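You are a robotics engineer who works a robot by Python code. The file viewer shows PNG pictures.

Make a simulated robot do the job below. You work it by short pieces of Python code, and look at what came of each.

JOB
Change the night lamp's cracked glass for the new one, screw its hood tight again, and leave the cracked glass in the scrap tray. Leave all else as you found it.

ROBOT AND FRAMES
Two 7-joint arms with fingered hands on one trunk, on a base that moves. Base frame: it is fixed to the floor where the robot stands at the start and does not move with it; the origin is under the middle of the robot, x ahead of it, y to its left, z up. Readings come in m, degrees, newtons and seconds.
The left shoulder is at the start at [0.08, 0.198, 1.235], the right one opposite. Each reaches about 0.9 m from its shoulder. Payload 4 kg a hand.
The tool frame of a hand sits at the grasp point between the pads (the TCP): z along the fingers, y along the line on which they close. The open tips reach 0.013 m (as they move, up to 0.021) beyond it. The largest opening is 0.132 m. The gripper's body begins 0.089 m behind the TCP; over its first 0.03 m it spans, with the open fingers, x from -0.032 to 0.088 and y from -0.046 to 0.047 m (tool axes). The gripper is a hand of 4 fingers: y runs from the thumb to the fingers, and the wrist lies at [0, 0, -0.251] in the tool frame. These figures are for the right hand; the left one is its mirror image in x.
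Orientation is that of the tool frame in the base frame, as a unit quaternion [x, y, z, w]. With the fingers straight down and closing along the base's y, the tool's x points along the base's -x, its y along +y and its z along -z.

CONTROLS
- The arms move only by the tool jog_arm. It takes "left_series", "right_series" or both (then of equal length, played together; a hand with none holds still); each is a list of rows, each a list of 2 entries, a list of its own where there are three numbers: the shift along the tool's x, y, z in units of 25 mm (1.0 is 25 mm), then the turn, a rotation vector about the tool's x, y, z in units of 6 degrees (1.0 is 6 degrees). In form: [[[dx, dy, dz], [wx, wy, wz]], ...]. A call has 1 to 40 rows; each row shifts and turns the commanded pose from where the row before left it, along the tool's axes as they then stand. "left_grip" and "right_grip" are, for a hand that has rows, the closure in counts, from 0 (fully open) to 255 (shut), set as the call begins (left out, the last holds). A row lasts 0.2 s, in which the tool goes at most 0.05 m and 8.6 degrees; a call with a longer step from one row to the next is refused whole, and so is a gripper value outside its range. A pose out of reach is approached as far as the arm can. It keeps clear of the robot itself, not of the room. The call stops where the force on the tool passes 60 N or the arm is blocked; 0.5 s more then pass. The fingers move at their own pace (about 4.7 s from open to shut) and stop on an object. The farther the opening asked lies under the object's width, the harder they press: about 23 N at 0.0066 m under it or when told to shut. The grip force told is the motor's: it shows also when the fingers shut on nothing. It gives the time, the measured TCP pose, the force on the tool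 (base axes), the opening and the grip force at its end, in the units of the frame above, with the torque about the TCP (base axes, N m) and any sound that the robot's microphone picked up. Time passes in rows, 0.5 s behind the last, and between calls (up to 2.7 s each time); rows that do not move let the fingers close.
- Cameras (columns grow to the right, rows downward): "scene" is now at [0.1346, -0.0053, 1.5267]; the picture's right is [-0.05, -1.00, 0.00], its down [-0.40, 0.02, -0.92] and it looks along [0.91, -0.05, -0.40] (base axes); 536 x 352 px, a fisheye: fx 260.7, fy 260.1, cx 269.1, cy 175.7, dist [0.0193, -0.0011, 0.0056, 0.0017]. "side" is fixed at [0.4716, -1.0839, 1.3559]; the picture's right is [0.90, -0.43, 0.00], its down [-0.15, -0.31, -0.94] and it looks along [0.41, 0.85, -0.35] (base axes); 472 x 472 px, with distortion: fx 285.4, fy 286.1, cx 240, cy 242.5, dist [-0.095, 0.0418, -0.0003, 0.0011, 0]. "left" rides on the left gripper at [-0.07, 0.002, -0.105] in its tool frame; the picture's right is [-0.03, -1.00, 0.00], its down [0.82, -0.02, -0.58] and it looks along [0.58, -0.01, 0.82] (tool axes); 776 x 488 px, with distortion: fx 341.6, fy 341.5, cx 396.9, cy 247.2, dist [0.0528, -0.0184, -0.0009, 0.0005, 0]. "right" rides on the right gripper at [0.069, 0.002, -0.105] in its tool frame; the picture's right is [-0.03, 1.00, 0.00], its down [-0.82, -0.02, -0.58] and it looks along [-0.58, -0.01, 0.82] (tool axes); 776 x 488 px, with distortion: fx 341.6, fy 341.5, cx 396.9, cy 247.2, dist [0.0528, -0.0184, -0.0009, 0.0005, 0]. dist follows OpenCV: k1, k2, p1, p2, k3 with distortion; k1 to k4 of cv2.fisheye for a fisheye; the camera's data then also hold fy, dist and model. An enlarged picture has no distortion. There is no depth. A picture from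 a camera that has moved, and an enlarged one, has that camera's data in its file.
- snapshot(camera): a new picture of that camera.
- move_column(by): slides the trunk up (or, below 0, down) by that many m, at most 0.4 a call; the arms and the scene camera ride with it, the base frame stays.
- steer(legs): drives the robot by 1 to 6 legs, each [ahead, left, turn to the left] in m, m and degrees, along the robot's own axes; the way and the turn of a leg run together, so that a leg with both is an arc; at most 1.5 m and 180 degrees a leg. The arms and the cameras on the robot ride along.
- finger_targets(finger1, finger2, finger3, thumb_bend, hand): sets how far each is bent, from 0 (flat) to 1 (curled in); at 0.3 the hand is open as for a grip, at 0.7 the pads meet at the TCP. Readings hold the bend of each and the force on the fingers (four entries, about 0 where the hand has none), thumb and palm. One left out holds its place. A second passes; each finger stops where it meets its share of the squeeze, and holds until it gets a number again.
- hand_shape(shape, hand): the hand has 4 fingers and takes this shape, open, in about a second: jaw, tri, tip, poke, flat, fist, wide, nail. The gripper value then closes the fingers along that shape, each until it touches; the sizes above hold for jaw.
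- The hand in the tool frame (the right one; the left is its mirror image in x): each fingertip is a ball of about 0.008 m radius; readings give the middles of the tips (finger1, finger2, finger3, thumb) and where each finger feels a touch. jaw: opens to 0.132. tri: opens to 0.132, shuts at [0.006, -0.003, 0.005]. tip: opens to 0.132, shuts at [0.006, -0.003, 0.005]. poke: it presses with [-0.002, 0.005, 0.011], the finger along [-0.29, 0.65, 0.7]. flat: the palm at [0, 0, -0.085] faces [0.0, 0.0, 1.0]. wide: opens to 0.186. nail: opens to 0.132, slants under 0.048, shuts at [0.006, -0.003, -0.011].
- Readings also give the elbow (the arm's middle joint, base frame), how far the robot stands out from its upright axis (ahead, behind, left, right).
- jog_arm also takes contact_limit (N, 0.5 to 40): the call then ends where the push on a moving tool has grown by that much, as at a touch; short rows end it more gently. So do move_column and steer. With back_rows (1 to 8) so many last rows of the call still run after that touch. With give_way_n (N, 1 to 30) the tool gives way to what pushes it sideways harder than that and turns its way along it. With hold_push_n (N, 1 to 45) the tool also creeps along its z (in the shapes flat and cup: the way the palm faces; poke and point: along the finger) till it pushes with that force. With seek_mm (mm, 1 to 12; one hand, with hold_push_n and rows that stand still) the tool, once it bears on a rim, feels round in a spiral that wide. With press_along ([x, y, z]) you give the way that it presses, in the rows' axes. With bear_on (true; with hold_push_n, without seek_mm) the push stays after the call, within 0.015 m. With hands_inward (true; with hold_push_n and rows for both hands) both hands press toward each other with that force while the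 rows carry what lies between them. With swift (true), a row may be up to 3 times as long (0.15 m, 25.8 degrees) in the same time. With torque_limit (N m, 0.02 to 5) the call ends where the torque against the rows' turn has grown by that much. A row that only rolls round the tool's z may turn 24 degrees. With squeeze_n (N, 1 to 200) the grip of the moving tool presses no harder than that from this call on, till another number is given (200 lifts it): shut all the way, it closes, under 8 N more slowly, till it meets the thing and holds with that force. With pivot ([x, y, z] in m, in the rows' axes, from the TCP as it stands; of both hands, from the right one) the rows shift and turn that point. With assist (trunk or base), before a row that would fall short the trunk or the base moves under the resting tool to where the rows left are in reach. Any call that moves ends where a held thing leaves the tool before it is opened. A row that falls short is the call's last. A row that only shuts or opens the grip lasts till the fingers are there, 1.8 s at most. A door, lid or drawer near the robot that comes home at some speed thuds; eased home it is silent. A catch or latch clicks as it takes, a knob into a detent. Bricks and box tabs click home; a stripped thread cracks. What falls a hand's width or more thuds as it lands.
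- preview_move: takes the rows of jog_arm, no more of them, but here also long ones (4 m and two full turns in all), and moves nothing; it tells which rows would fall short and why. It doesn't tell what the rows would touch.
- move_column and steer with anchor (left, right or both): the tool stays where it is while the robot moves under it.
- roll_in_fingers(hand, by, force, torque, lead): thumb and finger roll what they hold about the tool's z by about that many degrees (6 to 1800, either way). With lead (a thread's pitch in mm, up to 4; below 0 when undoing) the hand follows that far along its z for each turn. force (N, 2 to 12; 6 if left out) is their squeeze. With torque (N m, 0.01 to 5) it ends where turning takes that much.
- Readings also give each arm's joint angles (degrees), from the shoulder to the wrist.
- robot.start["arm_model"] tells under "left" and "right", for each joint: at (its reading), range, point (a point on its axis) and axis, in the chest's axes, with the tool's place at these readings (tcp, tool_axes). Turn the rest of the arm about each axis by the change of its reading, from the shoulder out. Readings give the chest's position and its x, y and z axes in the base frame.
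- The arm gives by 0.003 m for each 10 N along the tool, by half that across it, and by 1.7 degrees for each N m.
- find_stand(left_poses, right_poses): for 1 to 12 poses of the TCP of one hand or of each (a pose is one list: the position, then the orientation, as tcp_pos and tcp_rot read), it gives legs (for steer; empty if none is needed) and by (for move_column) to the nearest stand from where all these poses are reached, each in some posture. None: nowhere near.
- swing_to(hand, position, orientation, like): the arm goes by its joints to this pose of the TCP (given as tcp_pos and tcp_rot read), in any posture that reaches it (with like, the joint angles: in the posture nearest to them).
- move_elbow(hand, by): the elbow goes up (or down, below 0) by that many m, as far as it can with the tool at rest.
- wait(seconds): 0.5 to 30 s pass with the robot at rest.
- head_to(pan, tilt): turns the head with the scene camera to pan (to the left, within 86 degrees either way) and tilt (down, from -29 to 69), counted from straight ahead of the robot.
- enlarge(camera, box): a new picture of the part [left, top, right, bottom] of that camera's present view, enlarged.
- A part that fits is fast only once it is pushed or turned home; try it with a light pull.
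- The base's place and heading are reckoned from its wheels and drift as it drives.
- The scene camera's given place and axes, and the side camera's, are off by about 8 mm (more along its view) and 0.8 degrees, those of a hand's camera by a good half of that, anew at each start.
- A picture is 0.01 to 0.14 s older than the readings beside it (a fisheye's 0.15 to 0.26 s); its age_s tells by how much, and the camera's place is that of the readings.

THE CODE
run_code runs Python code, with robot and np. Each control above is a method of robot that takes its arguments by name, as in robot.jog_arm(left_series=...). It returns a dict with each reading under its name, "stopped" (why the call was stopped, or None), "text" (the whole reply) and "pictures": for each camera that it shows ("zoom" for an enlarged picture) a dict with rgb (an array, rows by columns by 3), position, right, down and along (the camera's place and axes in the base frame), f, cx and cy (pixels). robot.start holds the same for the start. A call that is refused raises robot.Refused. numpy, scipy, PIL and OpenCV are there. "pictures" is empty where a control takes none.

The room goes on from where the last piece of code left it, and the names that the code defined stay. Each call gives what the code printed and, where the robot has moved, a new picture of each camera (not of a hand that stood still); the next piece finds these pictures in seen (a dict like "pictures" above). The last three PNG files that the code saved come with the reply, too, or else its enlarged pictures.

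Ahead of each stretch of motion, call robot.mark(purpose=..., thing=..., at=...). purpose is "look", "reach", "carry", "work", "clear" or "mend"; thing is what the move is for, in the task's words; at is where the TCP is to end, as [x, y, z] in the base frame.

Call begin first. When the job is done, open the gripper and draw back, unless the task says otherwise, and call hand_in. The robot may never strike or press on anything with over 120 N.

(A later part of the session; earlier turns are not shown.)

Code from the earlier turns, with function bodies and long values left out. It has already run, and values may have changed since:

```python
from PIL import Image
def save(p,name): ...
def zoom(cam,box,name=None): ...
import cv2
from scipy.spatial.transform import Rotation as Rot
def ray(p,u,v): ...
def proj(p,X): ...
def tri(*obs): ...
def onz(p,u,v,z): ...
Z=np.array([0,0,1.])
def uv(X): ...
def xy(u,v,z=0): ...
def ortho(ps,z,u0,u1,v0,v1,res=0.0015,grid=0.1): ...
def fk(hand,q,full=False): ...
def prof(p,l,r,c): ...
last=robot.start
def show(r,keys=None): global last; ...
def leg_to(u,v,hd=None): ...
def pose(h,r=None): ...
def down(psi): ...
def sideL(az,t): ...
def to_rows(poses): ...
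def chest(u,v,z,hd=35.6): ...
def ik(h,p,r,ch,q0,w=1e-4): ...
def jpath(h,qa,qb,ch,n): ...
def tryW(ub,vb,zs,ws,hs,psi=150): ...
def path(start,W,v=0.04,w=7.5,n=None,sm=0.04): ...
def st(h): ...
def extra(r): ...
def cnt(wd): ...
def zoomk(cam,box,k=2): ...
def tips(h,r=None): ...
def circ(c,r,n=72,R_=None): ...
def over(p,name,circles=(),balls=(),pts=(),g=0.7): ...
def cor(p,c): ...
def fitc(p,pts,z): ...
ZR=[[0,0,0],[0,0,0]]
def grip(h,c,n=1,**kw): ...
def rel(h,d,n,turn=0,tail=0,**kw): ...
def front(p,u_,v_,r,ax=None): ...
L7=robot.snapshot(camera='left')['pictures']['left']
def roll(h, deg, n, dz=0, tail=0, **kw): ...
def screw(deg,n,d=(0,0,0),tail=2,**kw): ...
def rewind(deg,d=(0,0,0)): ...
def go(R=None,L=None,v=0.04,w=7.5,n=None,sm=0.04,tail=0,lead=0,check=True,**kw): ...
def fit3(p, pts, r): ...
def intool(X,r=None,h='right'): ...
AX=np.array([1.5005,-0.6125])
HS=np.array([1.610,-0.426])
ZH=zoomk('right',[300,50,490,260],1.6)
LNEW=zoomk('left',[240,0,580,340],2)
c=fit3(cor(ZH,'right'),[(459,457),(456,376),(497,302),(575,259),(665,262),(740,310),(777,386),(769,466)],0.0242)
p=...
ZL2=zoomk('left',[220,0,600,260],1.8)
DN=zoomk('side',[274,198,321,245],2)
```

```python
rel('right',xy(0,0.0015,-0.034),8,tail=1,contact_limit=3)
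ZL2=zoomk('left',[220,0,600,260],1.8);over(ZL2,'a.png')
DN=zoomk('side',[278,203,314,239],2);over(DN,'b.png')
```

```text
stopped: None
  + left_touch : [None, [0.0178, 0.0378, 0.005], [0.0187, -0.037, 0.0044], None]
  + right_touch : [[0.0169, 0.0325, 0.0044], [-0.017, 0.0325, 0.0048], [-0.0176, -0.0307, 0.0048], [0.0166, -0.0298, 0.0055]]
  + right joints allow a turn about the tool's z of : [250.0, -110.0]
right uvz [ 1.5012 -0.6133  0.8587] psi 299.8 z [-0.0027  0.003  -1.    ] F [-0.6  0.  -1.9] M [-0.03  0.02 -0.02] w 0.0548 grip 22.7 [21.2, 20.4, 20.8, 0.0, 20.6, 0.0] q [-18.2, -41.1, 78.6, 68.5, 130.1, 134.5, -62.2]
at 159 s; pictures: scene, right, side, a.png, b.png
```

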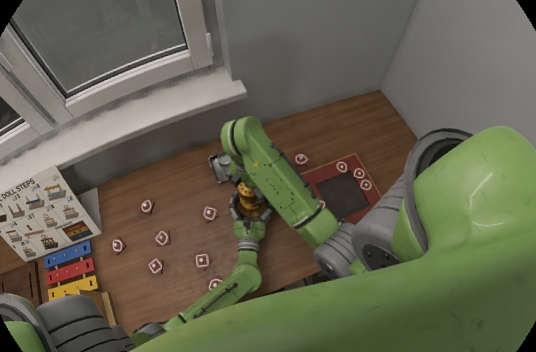

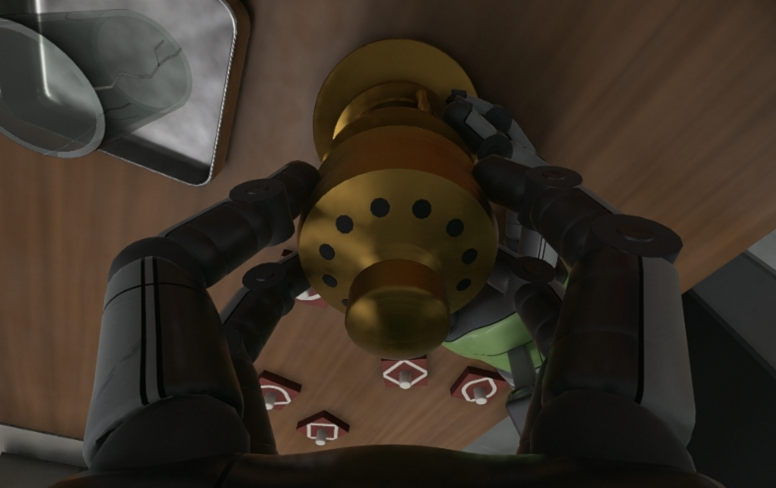

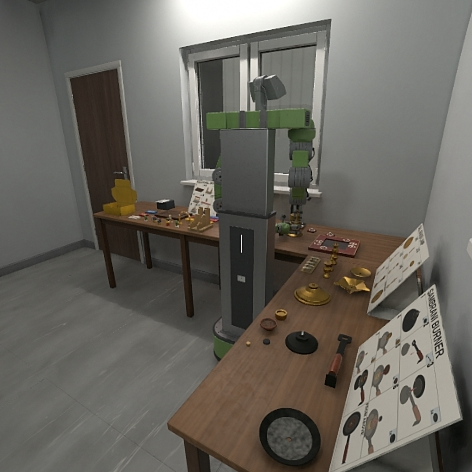

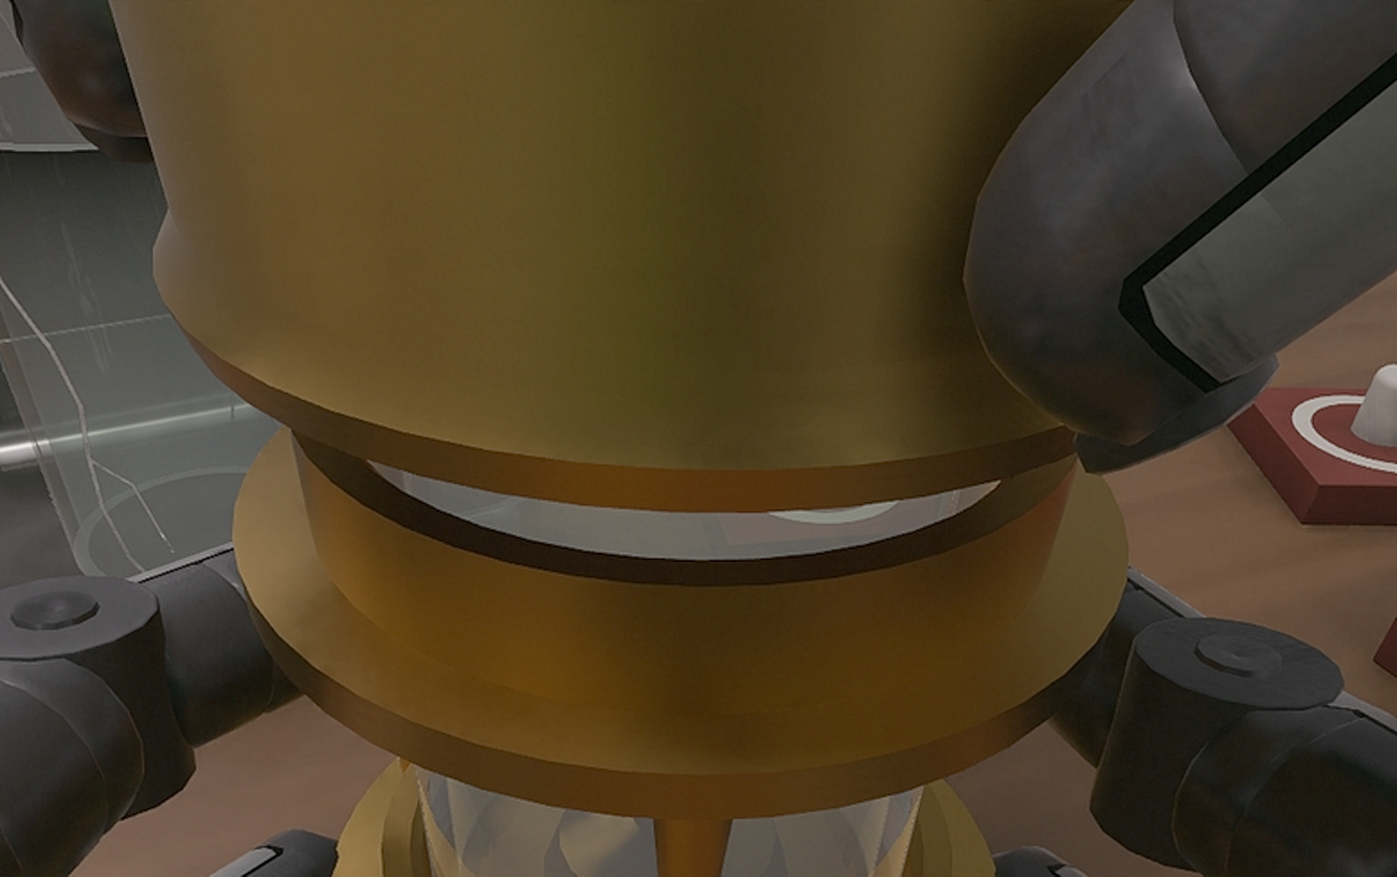

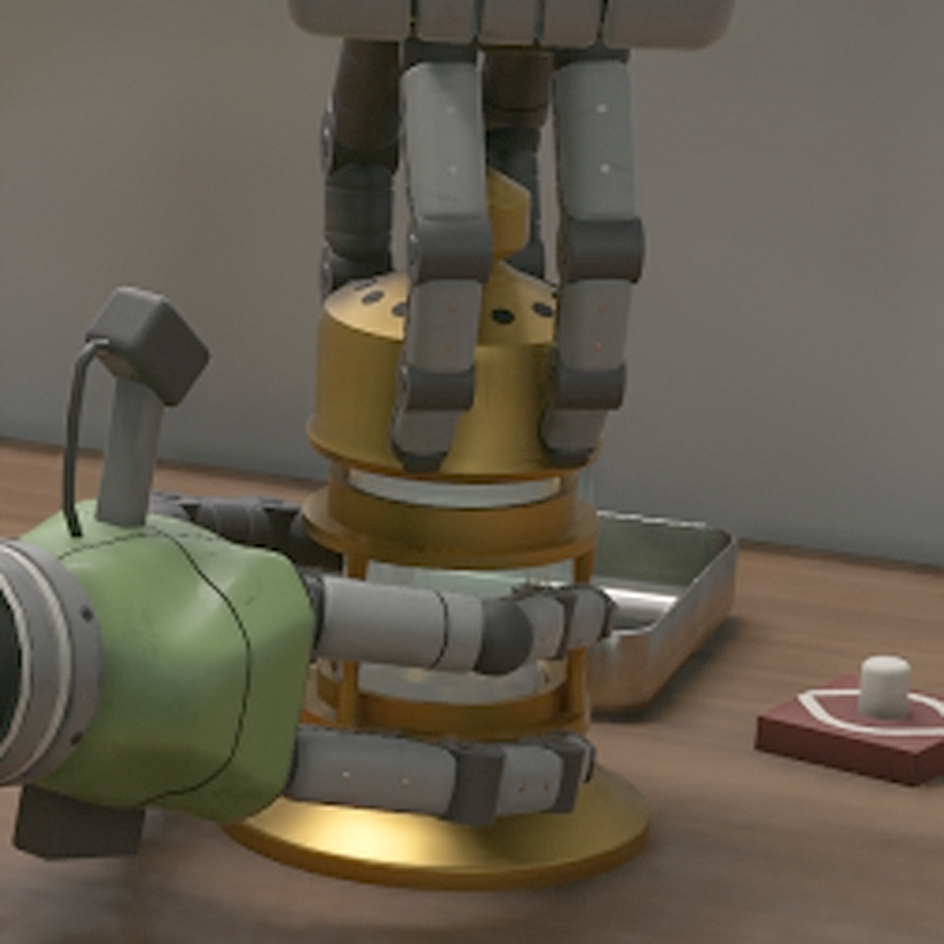

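```python
pL=cor(ZL2,'left')
lip=[(153,262),(185,332),(300,402),(500,453),(720,470),(900,461),(1060,428)]
fl=[(233,535),(260,620),(400,722),(550,763),(700,774),(900,748),(1060,675),(1128,550)]
a_=fit3(pL,lip,0.0372);b_=fit3(pL,fl,0.0372);print(a_,b_,a_-b_)
for z in (0.841,0.843,0.845): print(z,fitc(pL,lip,z))
pR=cor(seen['right'],'right')
print('holes',fit3(pR,[(330,281),(327,252),(344,224),(380,207.5),(421.5,209),(455,228),(469,256),(464,284)],0.0242),'foot',fitc(pR,[(313,125),(322,85),(355,51),(397,39),(440,50),(470,80),(318,155)],0.746))
```

```text
[ 1.4987 -0.6112  0.8419] [ 1.4985 -0.6115  0.821 ] [0.0002 0.0003 0.0209]
0.841 (array([ 1.5013, -0.6125]), np.float64(0.0384), np.float64(0.0002))
0.843 (array([ 1.4956, -0.6097]), np.float64(0.0358), np.float64(0.0002))
0.845 (array([ 1.4899, -0.6069]), np.float64(0.0333), np.float64(0.0001))
holes [ 1.5005 -0.6131  0.8803] foot (array([ 1.501 , -0.6142]), np.float64(0.0548), np.float64(0.0003))
at 159 s; pictures: none, as the robot has not moved
```

```python
rel('right',xy(0,0,-0.016),10,contact_limit=5);st('left')
ZL2=zoomk('left',[220,0,600,260],1.8);over(ZL2,'a.png')
DN=zoomk('side',[278,203,314,239],2);over(DN,'b.png')
```

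```text
stopped: stopped in row 10 (right hand): the force on the tool changed by as much as was asked; the commanded pose now lies on the row's line, as far along as the tool got
  + left_touch : [None, [0.0182, 0.0372, 0.0056], [0.0177, -0.0375, 0.0054], None]
  + right_touch : [[0.0171, 0.032, 0.0049], [-0.0171, 0.0327, 0.005], [-0.0176, -0.0313, 0.0045], [0.0168, -0.0295, 0.005]]
  + right joints allow a turn about the tool's z of : [250.0, -120.0]
  + stopped in row 10 (right hand) : the force on the tool changed by as much as was asked; the commanded pose now lies on the row's line, as far along as the tool got
right uvz [ 1.5019 -0.6121  0.847 ] psi 299.8 z [-0.0013  0.0015 -1.    ] F [ 1.  -1.5 -0.4] M [ 0.02 -0.01 -0.02] w 0.055 grip 22.8 [22.5, 20.8, 21.8, 0.0, 21.8, 0.1] q [-18.2, -40.3, 76.1, 68.9, 131.6, 132.3, -60.7]
left uvz [ 1.4979 -0.612   0.7866] psi 154.5 z [ 0.8944 -0.4139 -0.1698] F [-0.5 -1.1 -0.7] M [0.01 0.01 0.02] w 0.0644 grip 0.0 [0.1, 20.5, 20.9, 0.1, 0.0, 0.1] q [-67.9, -22.3, 9.0, 82.5, 68.7, 50.5, 6.7]
at 161 s; pictures: scene, right, side, a.png, b.png
```

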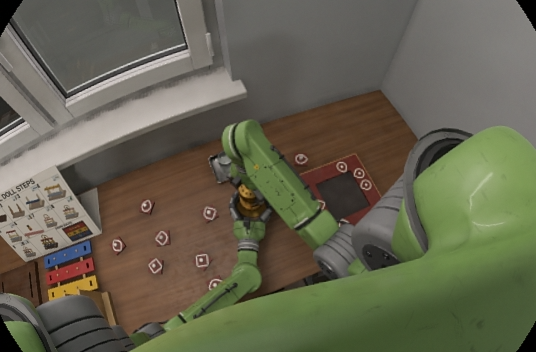

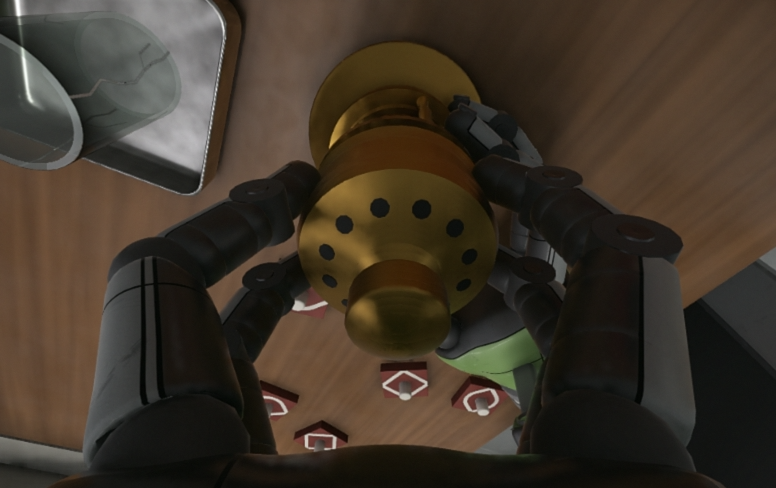

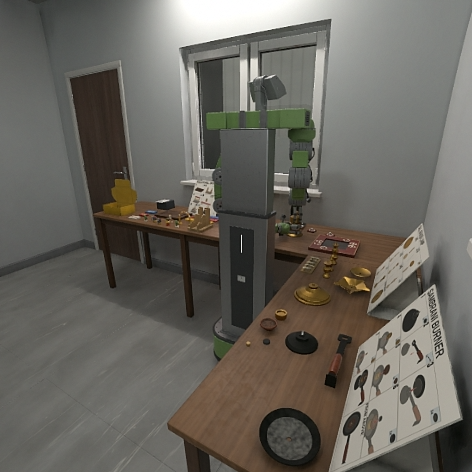

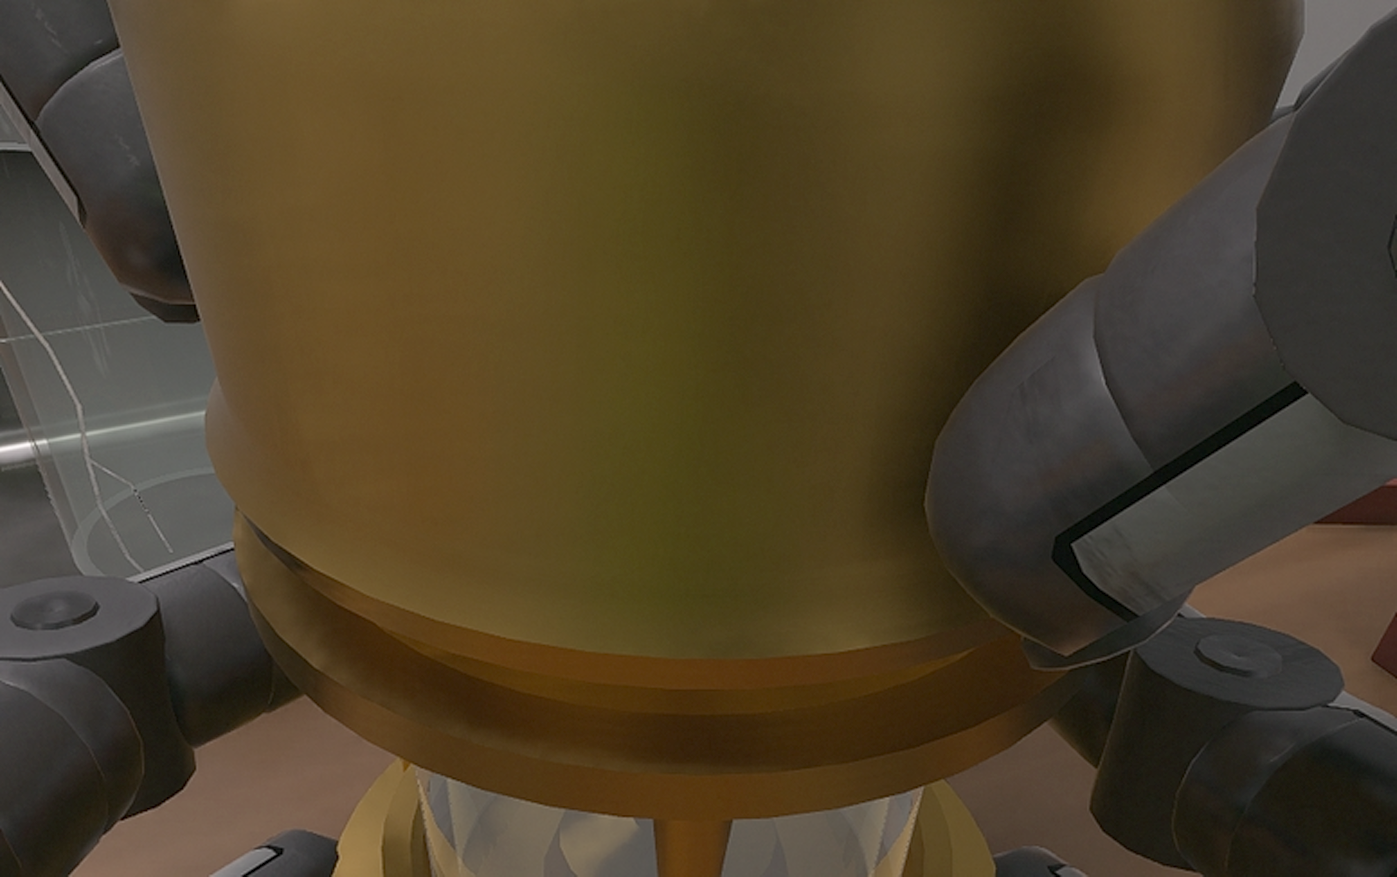

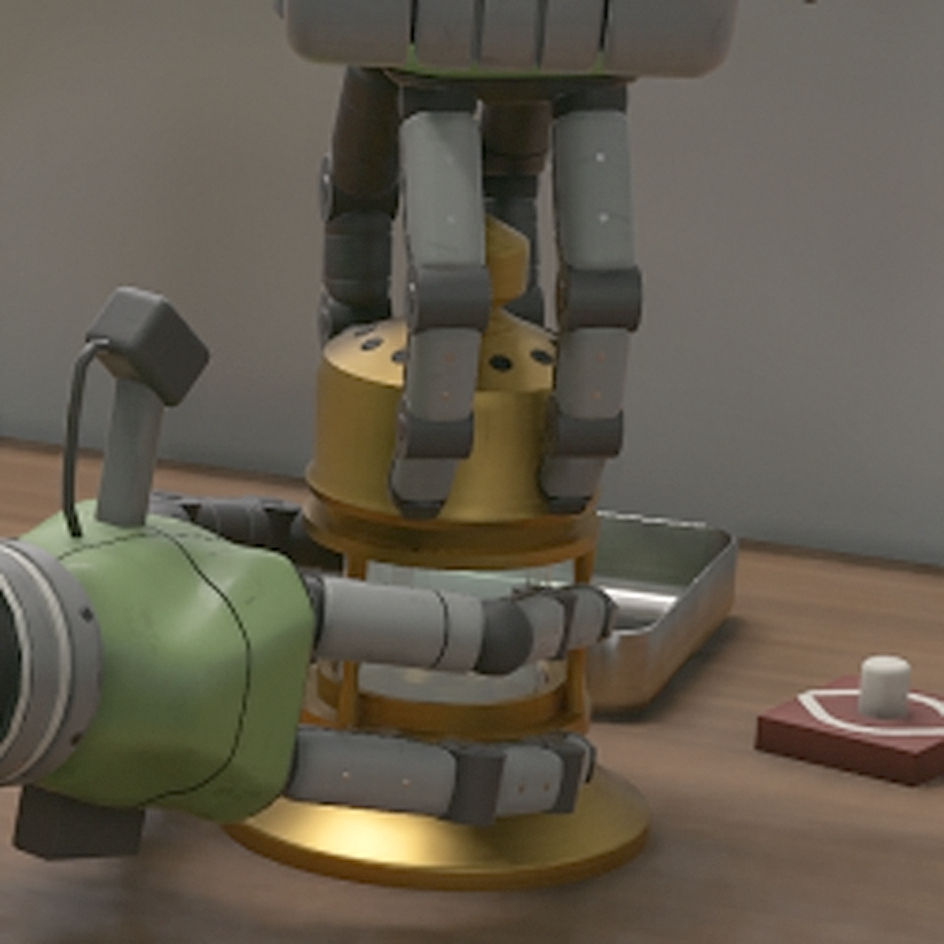

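```python
robot.mark(purpose='work',thing='hood',at=xy(*AX,0.839).tolist())
def screw2(deg,n,pre=0,pitch=0.0028,d=(0,0,0),tail=2,**kw):
    p,r=pose('right');rows=[]
    for i in range(n):
        ri=Rot.from_euler('z',deg*i/n,degrees=True)*r
        dd=xy(*d)/n+Z*(pitch*deg/360/n-(pre if i==0 else 0))
        rows.append([(ri.inv().apply(dd)/0.025).tolist(),[0,0,-deg/n/6]])
    show(robot.jog_arm(right_series=rows+[ZR]*tail,**kw));extra(last);st('right');st('left')
def lookhood():
    global ZL2,DN
    ZL2=zoomk('left',[220,0,600,260],1.8);over(ZL2,'a.png')
    DN=zoomk('side',[278,203,314,239],2);over(DN,'b.png')
screw2(-232,22,pre=0.0018,torque_limit=0.4,pivot=[0,0.001,0]);ON=232
lookhood()
```

```text
stopped: None
  + left_mean force : [1.1, -1.22, -1.53]
  + left_touch : [None, [0.0173, 0.0371, 0.0047], [0.0178, -0.037, 0.0047], None]
  + right_mean force : [-2.2, 4.41, 2.08]
  + right_touch : [[0.0169, 0.0322, 0.0052], [-0.0164, 0.0333, 0.005], [-0.0174, -0.0312, 0.0049], [0.0171, -0.03, 0.005]]
  + right joints allow a turn about the tool's z of : [20.0, -350.0]
right uvz [ 1.4997 -0.61    0.8435] psi 68.2 z [ 0.0008  0.0044 -1.    ] F [-0.3  3.7  2.7] M [0.01 0.   0.02] w 0.0549 grip 23.3 [22.9, 21.0, 22.8, 0.1, 22.5, 0.1] q [-18.6, -18.7, 36.5, 98.4, 112.9, 156.4, 152.7]
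left uvz [ 1.4979 -0.6118  0.7866] psi 154.6 z [ 0.8945 -0.4141 -0.1683] F [ 0.5 -2.3 -1.9] M [-0.02 -0.01  0.03] w 0.0644 grip 0.1 [0.1, 19.8, 21.7, 0.0, 0.0, 0.0] q [-67.9, -21.3, 7.7, 82.2, 67.9, 50.5, 7.7]
at 167 s; pictures: scene, right, side, a.png, b.png
```

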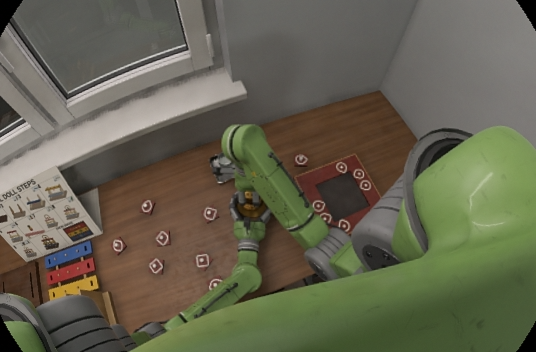

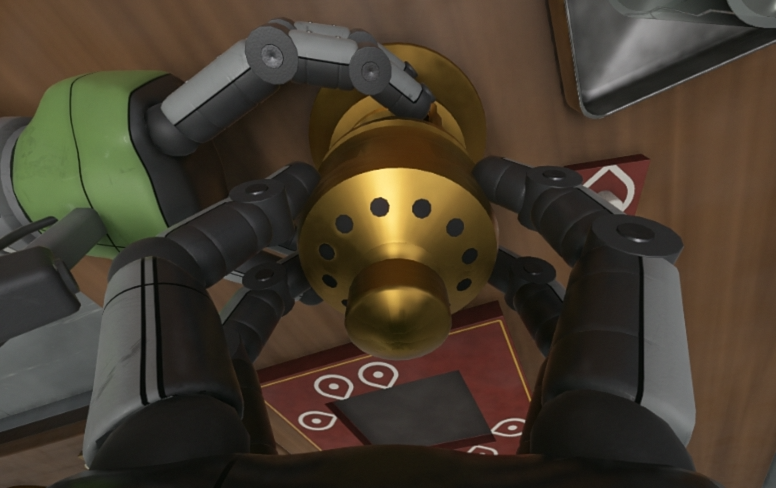

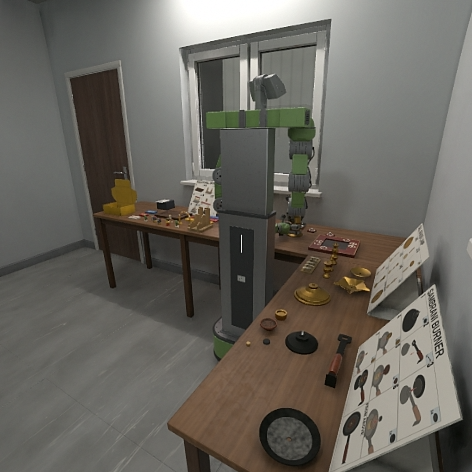

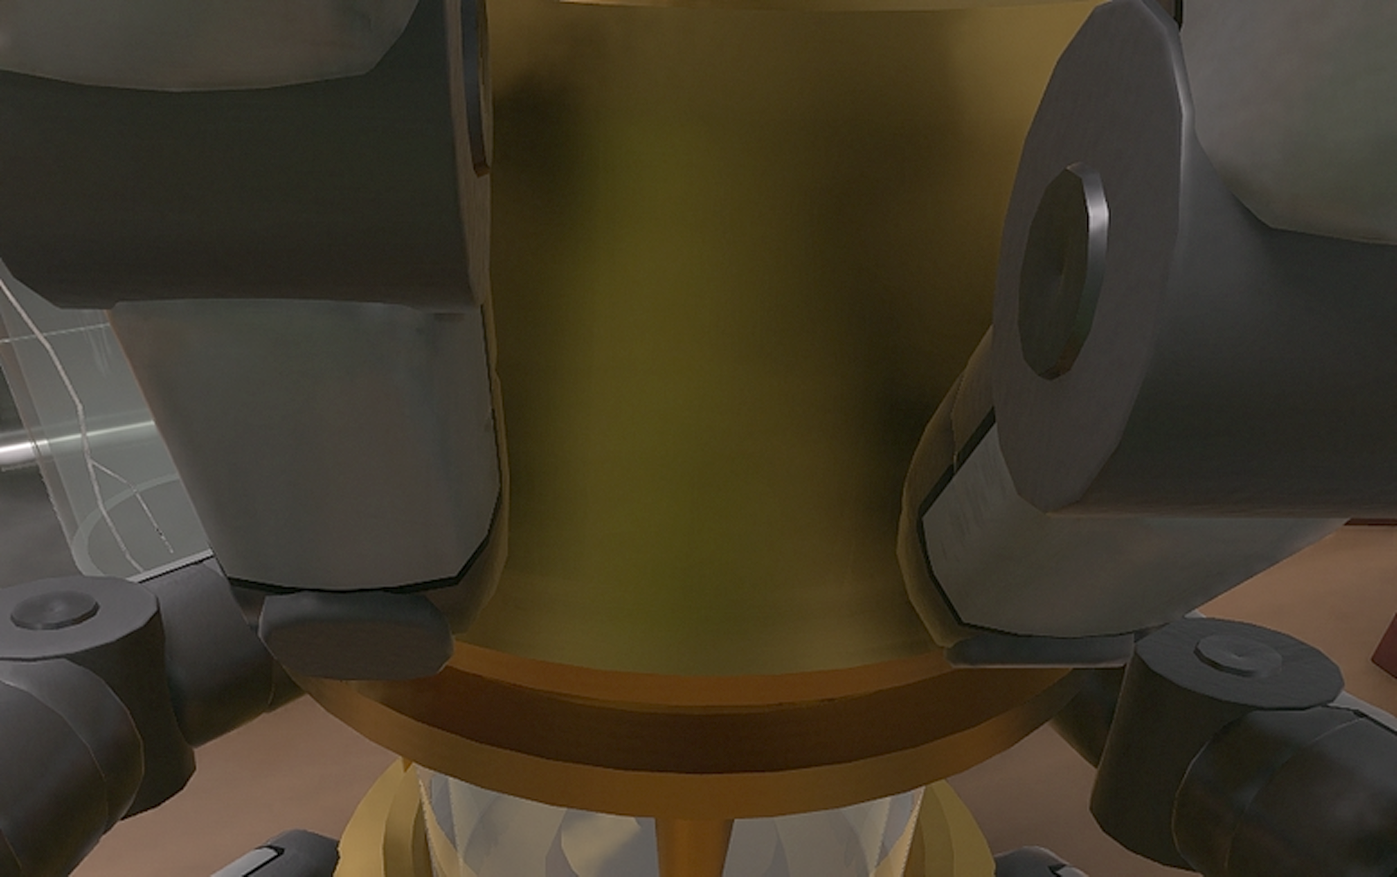

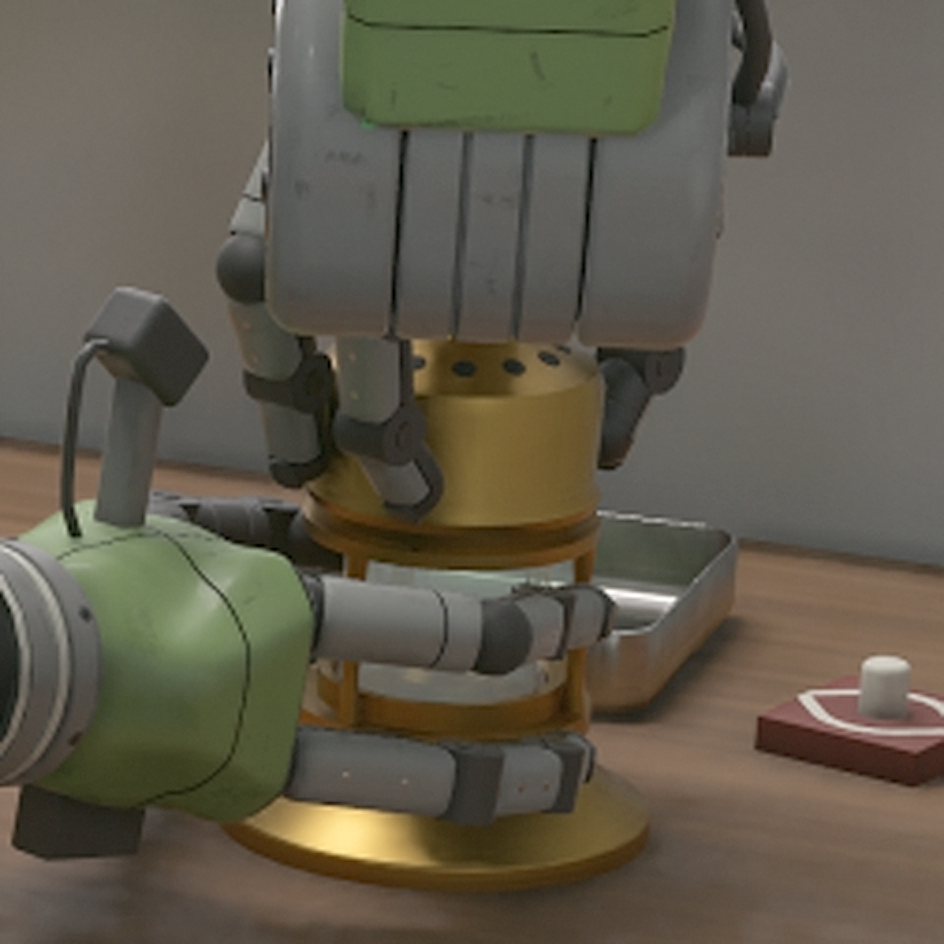

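```python
def stroke(z,tl=0.4):
    d=np.array([1.5008,-0.6125,z])-uv(pose('right')[0])
    rewind(330,d=d*np.array([0.6,0.6,1]));grip('right',255)
    T=np.array(last['right_fingertips']);py=float(T[:,1].mean())
    screw2(-330,24,pre=0.0008,torque_limit=tl,pivot=[0,py,0])
stroke(0.847)
lookhood()
```

```text
stopped: None
right uvz [ 1.4994 -0.6136  0.8461] psi 38.1 z [ 0.  0. -1.] F [-0.3  0.3  0. ] M [-0.    0.01  0.01] w 0.079 grip 0.0 [0.0, 0.0, 0.0, 0.0, 0.0, 0.0] q [-18.1, -47.5, 88.4, 58.3, 137.3, 123.3, -153.4]
stopped: None
  + left_mean force : [0.62, -0.48, -1.33]
  + left_touch : [None, [0.0179, 0.0371, 0.0053], [0.0179, -0.0369, 0.0049], None]
  + right_mean force : [-0.56, 0.18, 0.16]
  + right_touch : [[0.0165, 0.0316, 0.0047], [-0.0156, 0.0288, 0.0049], [-0.0164, -0.0311, 0.0056], [0.018, -0.0334, 0.0052]]
  + right joints allow a turn about the tool's z of : [350.0, -20.0]
right uvz [ 1.4992 -0.6136  0.8457] psi 37.9 z [-0.     0.002 -1.   ] F [-0.5 -0.  -0.3] M [-0.    0.01  0.05] w 0.0572 grip 23.0 [20.2, 19.2, 18.6, 0.0, 19.5, 0.1] q [-18.0, -47.4, 88.4, 58.3, 137.3, 123.3, -153.2]
[[0.0184, 0.0359, 0.0051], [-0.0179, 0.0324, 0.0048], [-0.0184, -0.036, 0.005], [0.0194, -0.0385, 0.0049]]
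stopped: None
  + left_mean force : [-1.48, 1.26, -0.9]
  + left_touch : [None, [0.0177, 0.0367, 0.005], [0.0179, -0.0376, 0.0046], None]
  + right_mean force : [-0.27, -4.93, 1.23]
  + right_touch : [[0.0155, 0.0314, 0.005], [-0.0167, 0.0294, 0.0057], [-0.0161, -0.0312, 0.0044], [0.017, -0.0337, 0.005]]
  + right joints allow a turn about the tool's z of : [20.0, -350.0]
right uvz [ 1.4987 -0.6133  0.8445] psi 67.9 z [-0.003   0.0033 -1.    ] F [-3.4 -2.6 -0.5] M [-0.02  0.03  0.05] w 0.0572 grip 23.3 [21.4, 21.7, 21.6, 0.0, 22.5, 0.0] q [-18.0, -16.9, 33.0, 100.3, 111.3, 158.2, 150.7]
left uvz [ 1.497  -0.6105  0.7864] psi 154.5 z [ 0.8944 -0.4139 -0.1698] F [-1.   1.9 -0.3] M [0.05 0.05 0.03] w 0.0644 grip 0.1 [0.0, 22.4, 20.6, 0.0, 0.0, 0.0] q [-67.9, -19.7, 4.4, 84.1, 68.2, 50.6, 7.3]
at 180 s; pictures: scene, right, side, a.png, b.png
```

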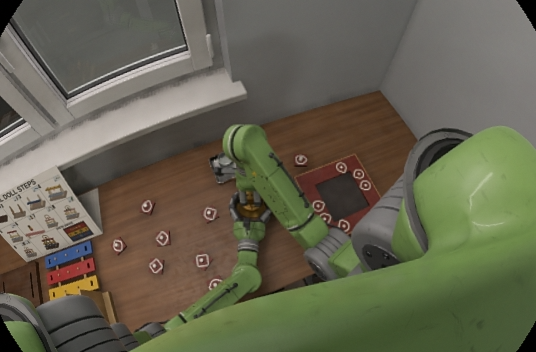

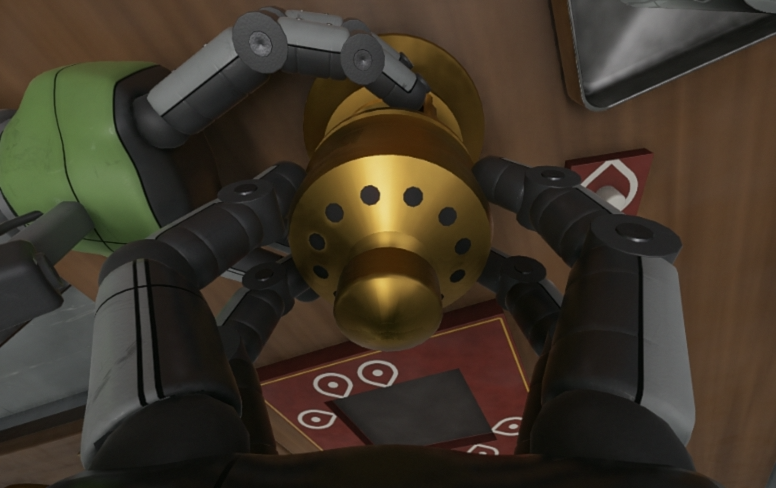

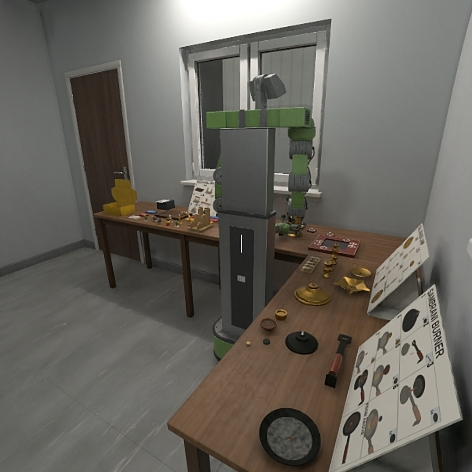

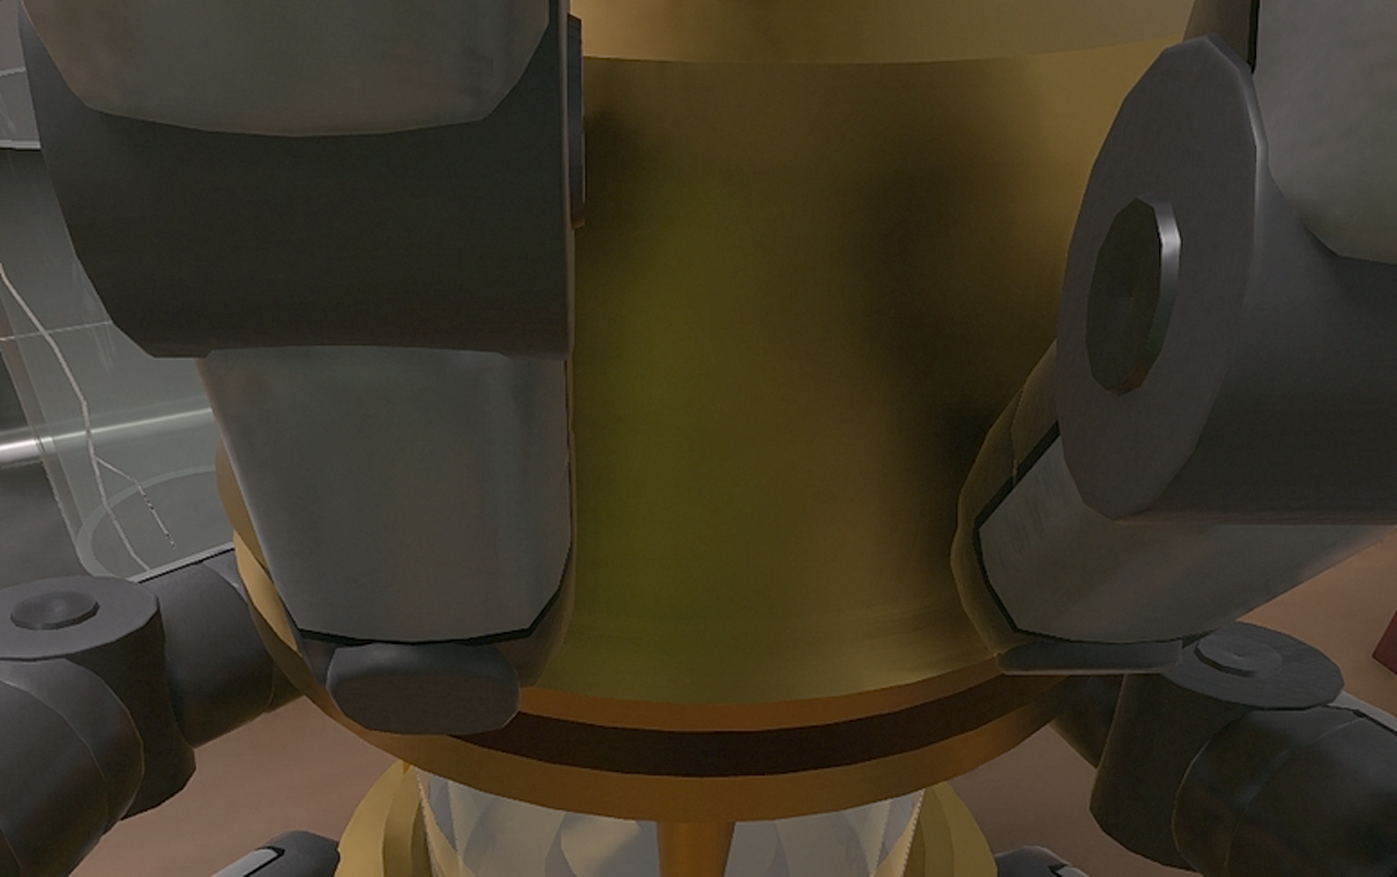

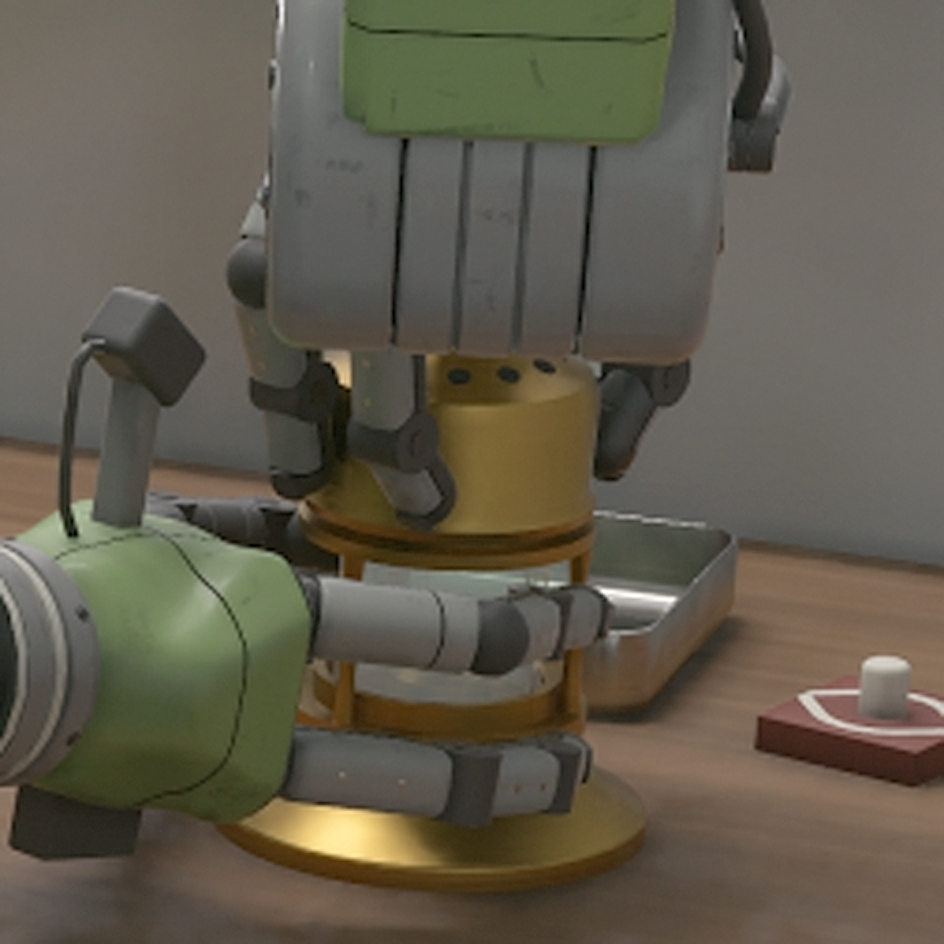

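```python
ON+=330
stroke(0.8455)
lookhood()
```

```text
stopped: None
right uvz [ 1.5019 -0.6141  0.8444] psi 38.1 z [-0.     0.002 -1.   ] F [ 0.5 -0.5  0.7] M [-0.01 -0.02 -0.01] w 0.0785 grip 0.2 [0.0, 0.0, 0.1, 0.1, 0.1, 0.1] q [-18.2, -45.9, 86.5, 58.8, 137.2, 123.3, -153.2]
stopped: None
  + left_mean force : [-1.69, 0.46, -1.43]
  + left_touch : [None, [0.0183, 0.0366, 0.0051], [0.0179, -0.037, 0.005], None]
  + right_mean force : [-0.49, 0.5, 0.15]
  + right_touch : [[0.0164, 0.0286, 0.0052], [-0.0169, 0.031, 0.0051], [-0.0169, -0.0337, 0.005], [0.0172, -0.0313, 0.005]]
  + right joints allow a turn about the tool's z of : [350.0, -20.0]
right uvz [ 1.5018 -0.6136  0.8439] psi 38.1 z [ 0.004   0.0021 -1.    ] F [ 0.3  1.8 -0.2] M [-0.    0.03 -0.07] w 0.0559 grip 23.2 [20.0, 21.8, 20.0, 0.0, 22.7, 0.1] q [-18.3, -45.9, 86.4, 58.9, 137.3, 123.1, -153.0]
[[0.0172, 0.0334, 0.0052], [-0.0177, 0.0352, 0.0044], [-0.0184, -0.0395, 0.0044], [0.0187, -0.0361, 0.0049]]
stopped: None
  + left_mean force : [0.98, -0.36, -2.05]
  + left_touch : [None, [0.0177, 0.0382, 0.0051], [0.0178, -0.0378, 0.0049], None]
  + right_mean force : [-2.25, 2.36, 3.0]
  + right_touch : [[0.0154, 0.0284, 0.0047], [-0.0166, 0.0307, 0.0047], [-0.018, -0.0339, 0.0054], [0.0169, -0.0317, 0.0052]]
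  + right joints allow a turn about the tool's z of : [20.0, -350.0]
right uvz [ 1.5032 -0.6117  0.8413] psi 67.6 z [ 0.0006 -0.0019 -1.    ] F [-1.7  5.   3. ] M [-0.03 -0.03  0.03] w 0.0559 grip 22.8 [21.6, 22.2, 21.5, 0.0, 23.0, 0.0] q [-18.4, -14.1, 28.4, 102.2, 111.2, 158.1, 151.5]
left uvz [ 1.4968 -0.6106  0.7865] psi 154.6 z [ 0.8945 -0.4141 -0.1683] F [-0.4  0.  -1.9] M [0.01 0.01 0.01] w 0.0644 grip 0.1 [0.1, 20.5, 21.4, 0.0, 0.1, 0.0] q [-67.9, -18.4, 2.4, 84.3, 67.6, 50.6, 8.1]
at 192 s; pictures: scene, right, side, a.png, b.png
```

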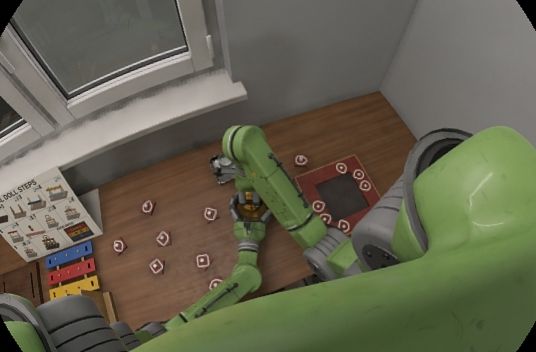

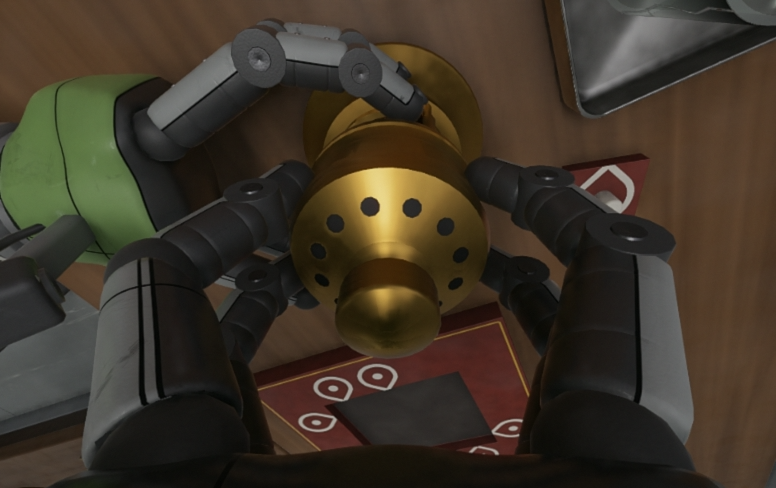

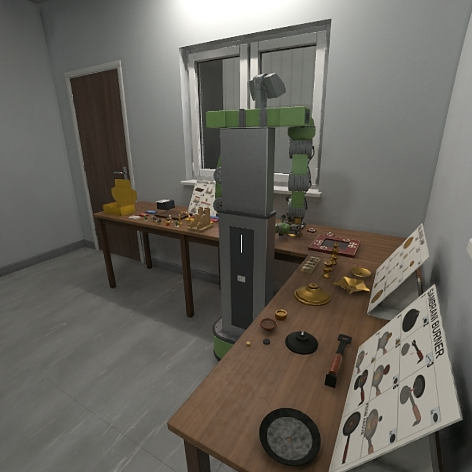

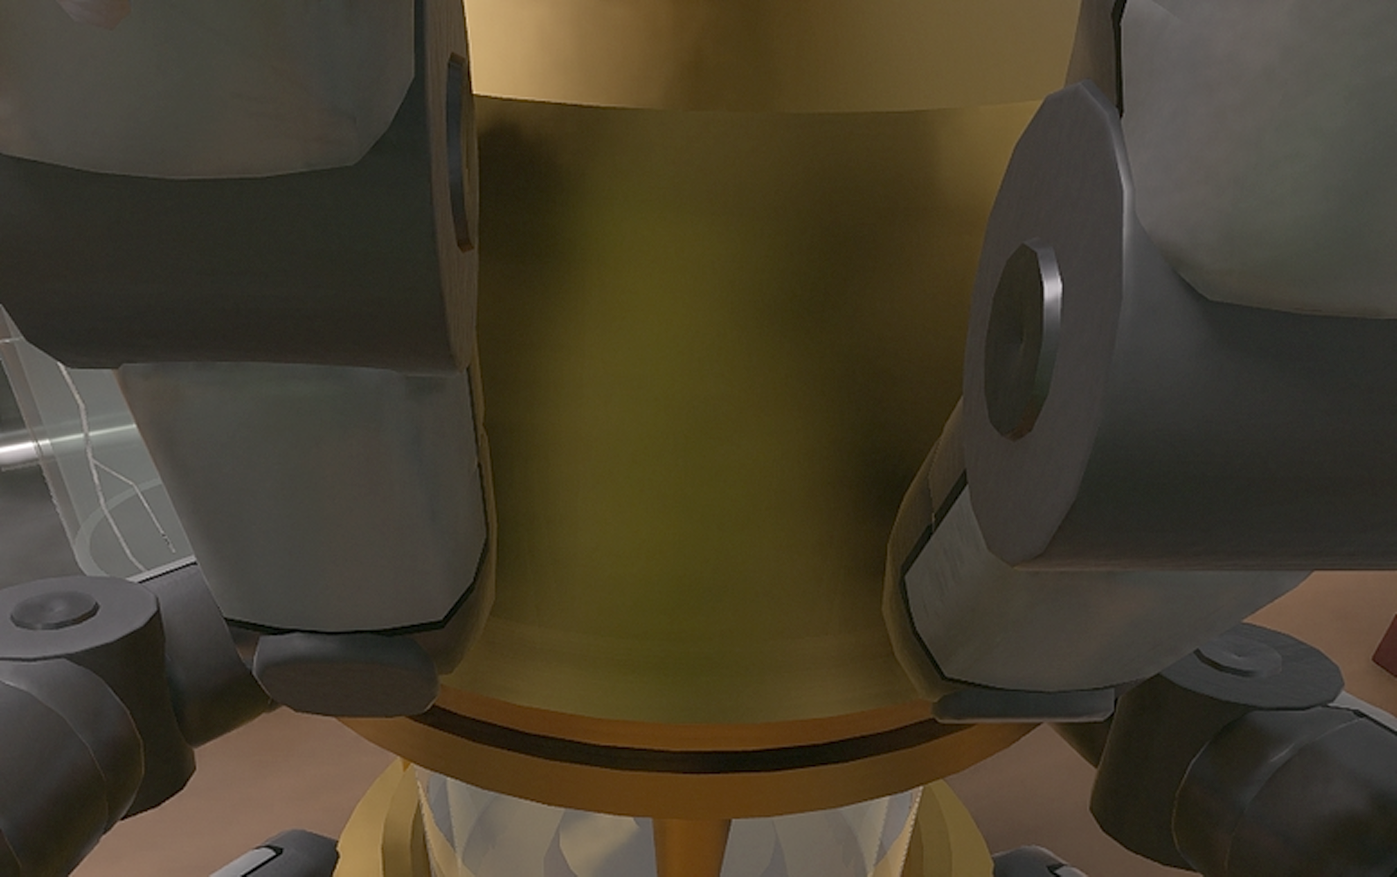

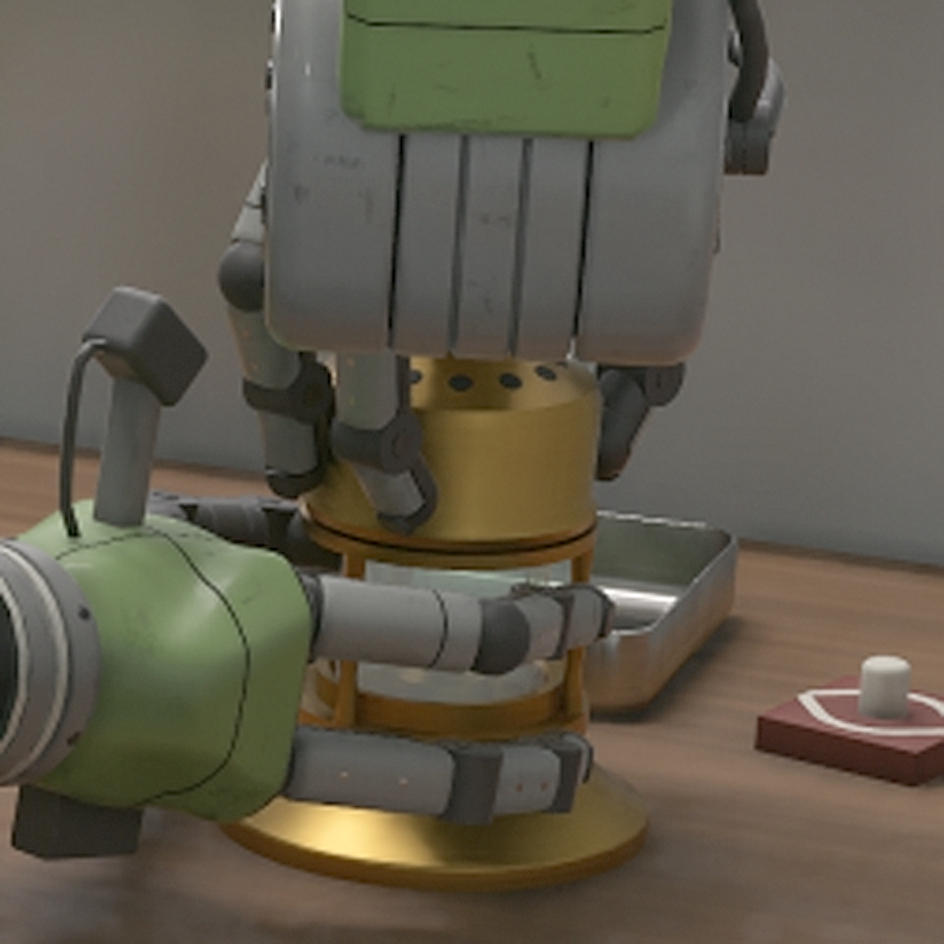

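```python
ON+=330
Ln=robot.snapshot(camera='left')['pictures']['left']
def crop(p): return cv2.resize((255*(p['rgb'][0:260,340:480]/255.)**0.6).astype(np.uint8),None,fx=4,fy=4,interpolation=cv2.INTER_CUBIC)
Image.fromarray(np.hstack([crop(L7),crop(Ln)])).save('a.png')
```

```text
at 192 s; pictures: a.png
```

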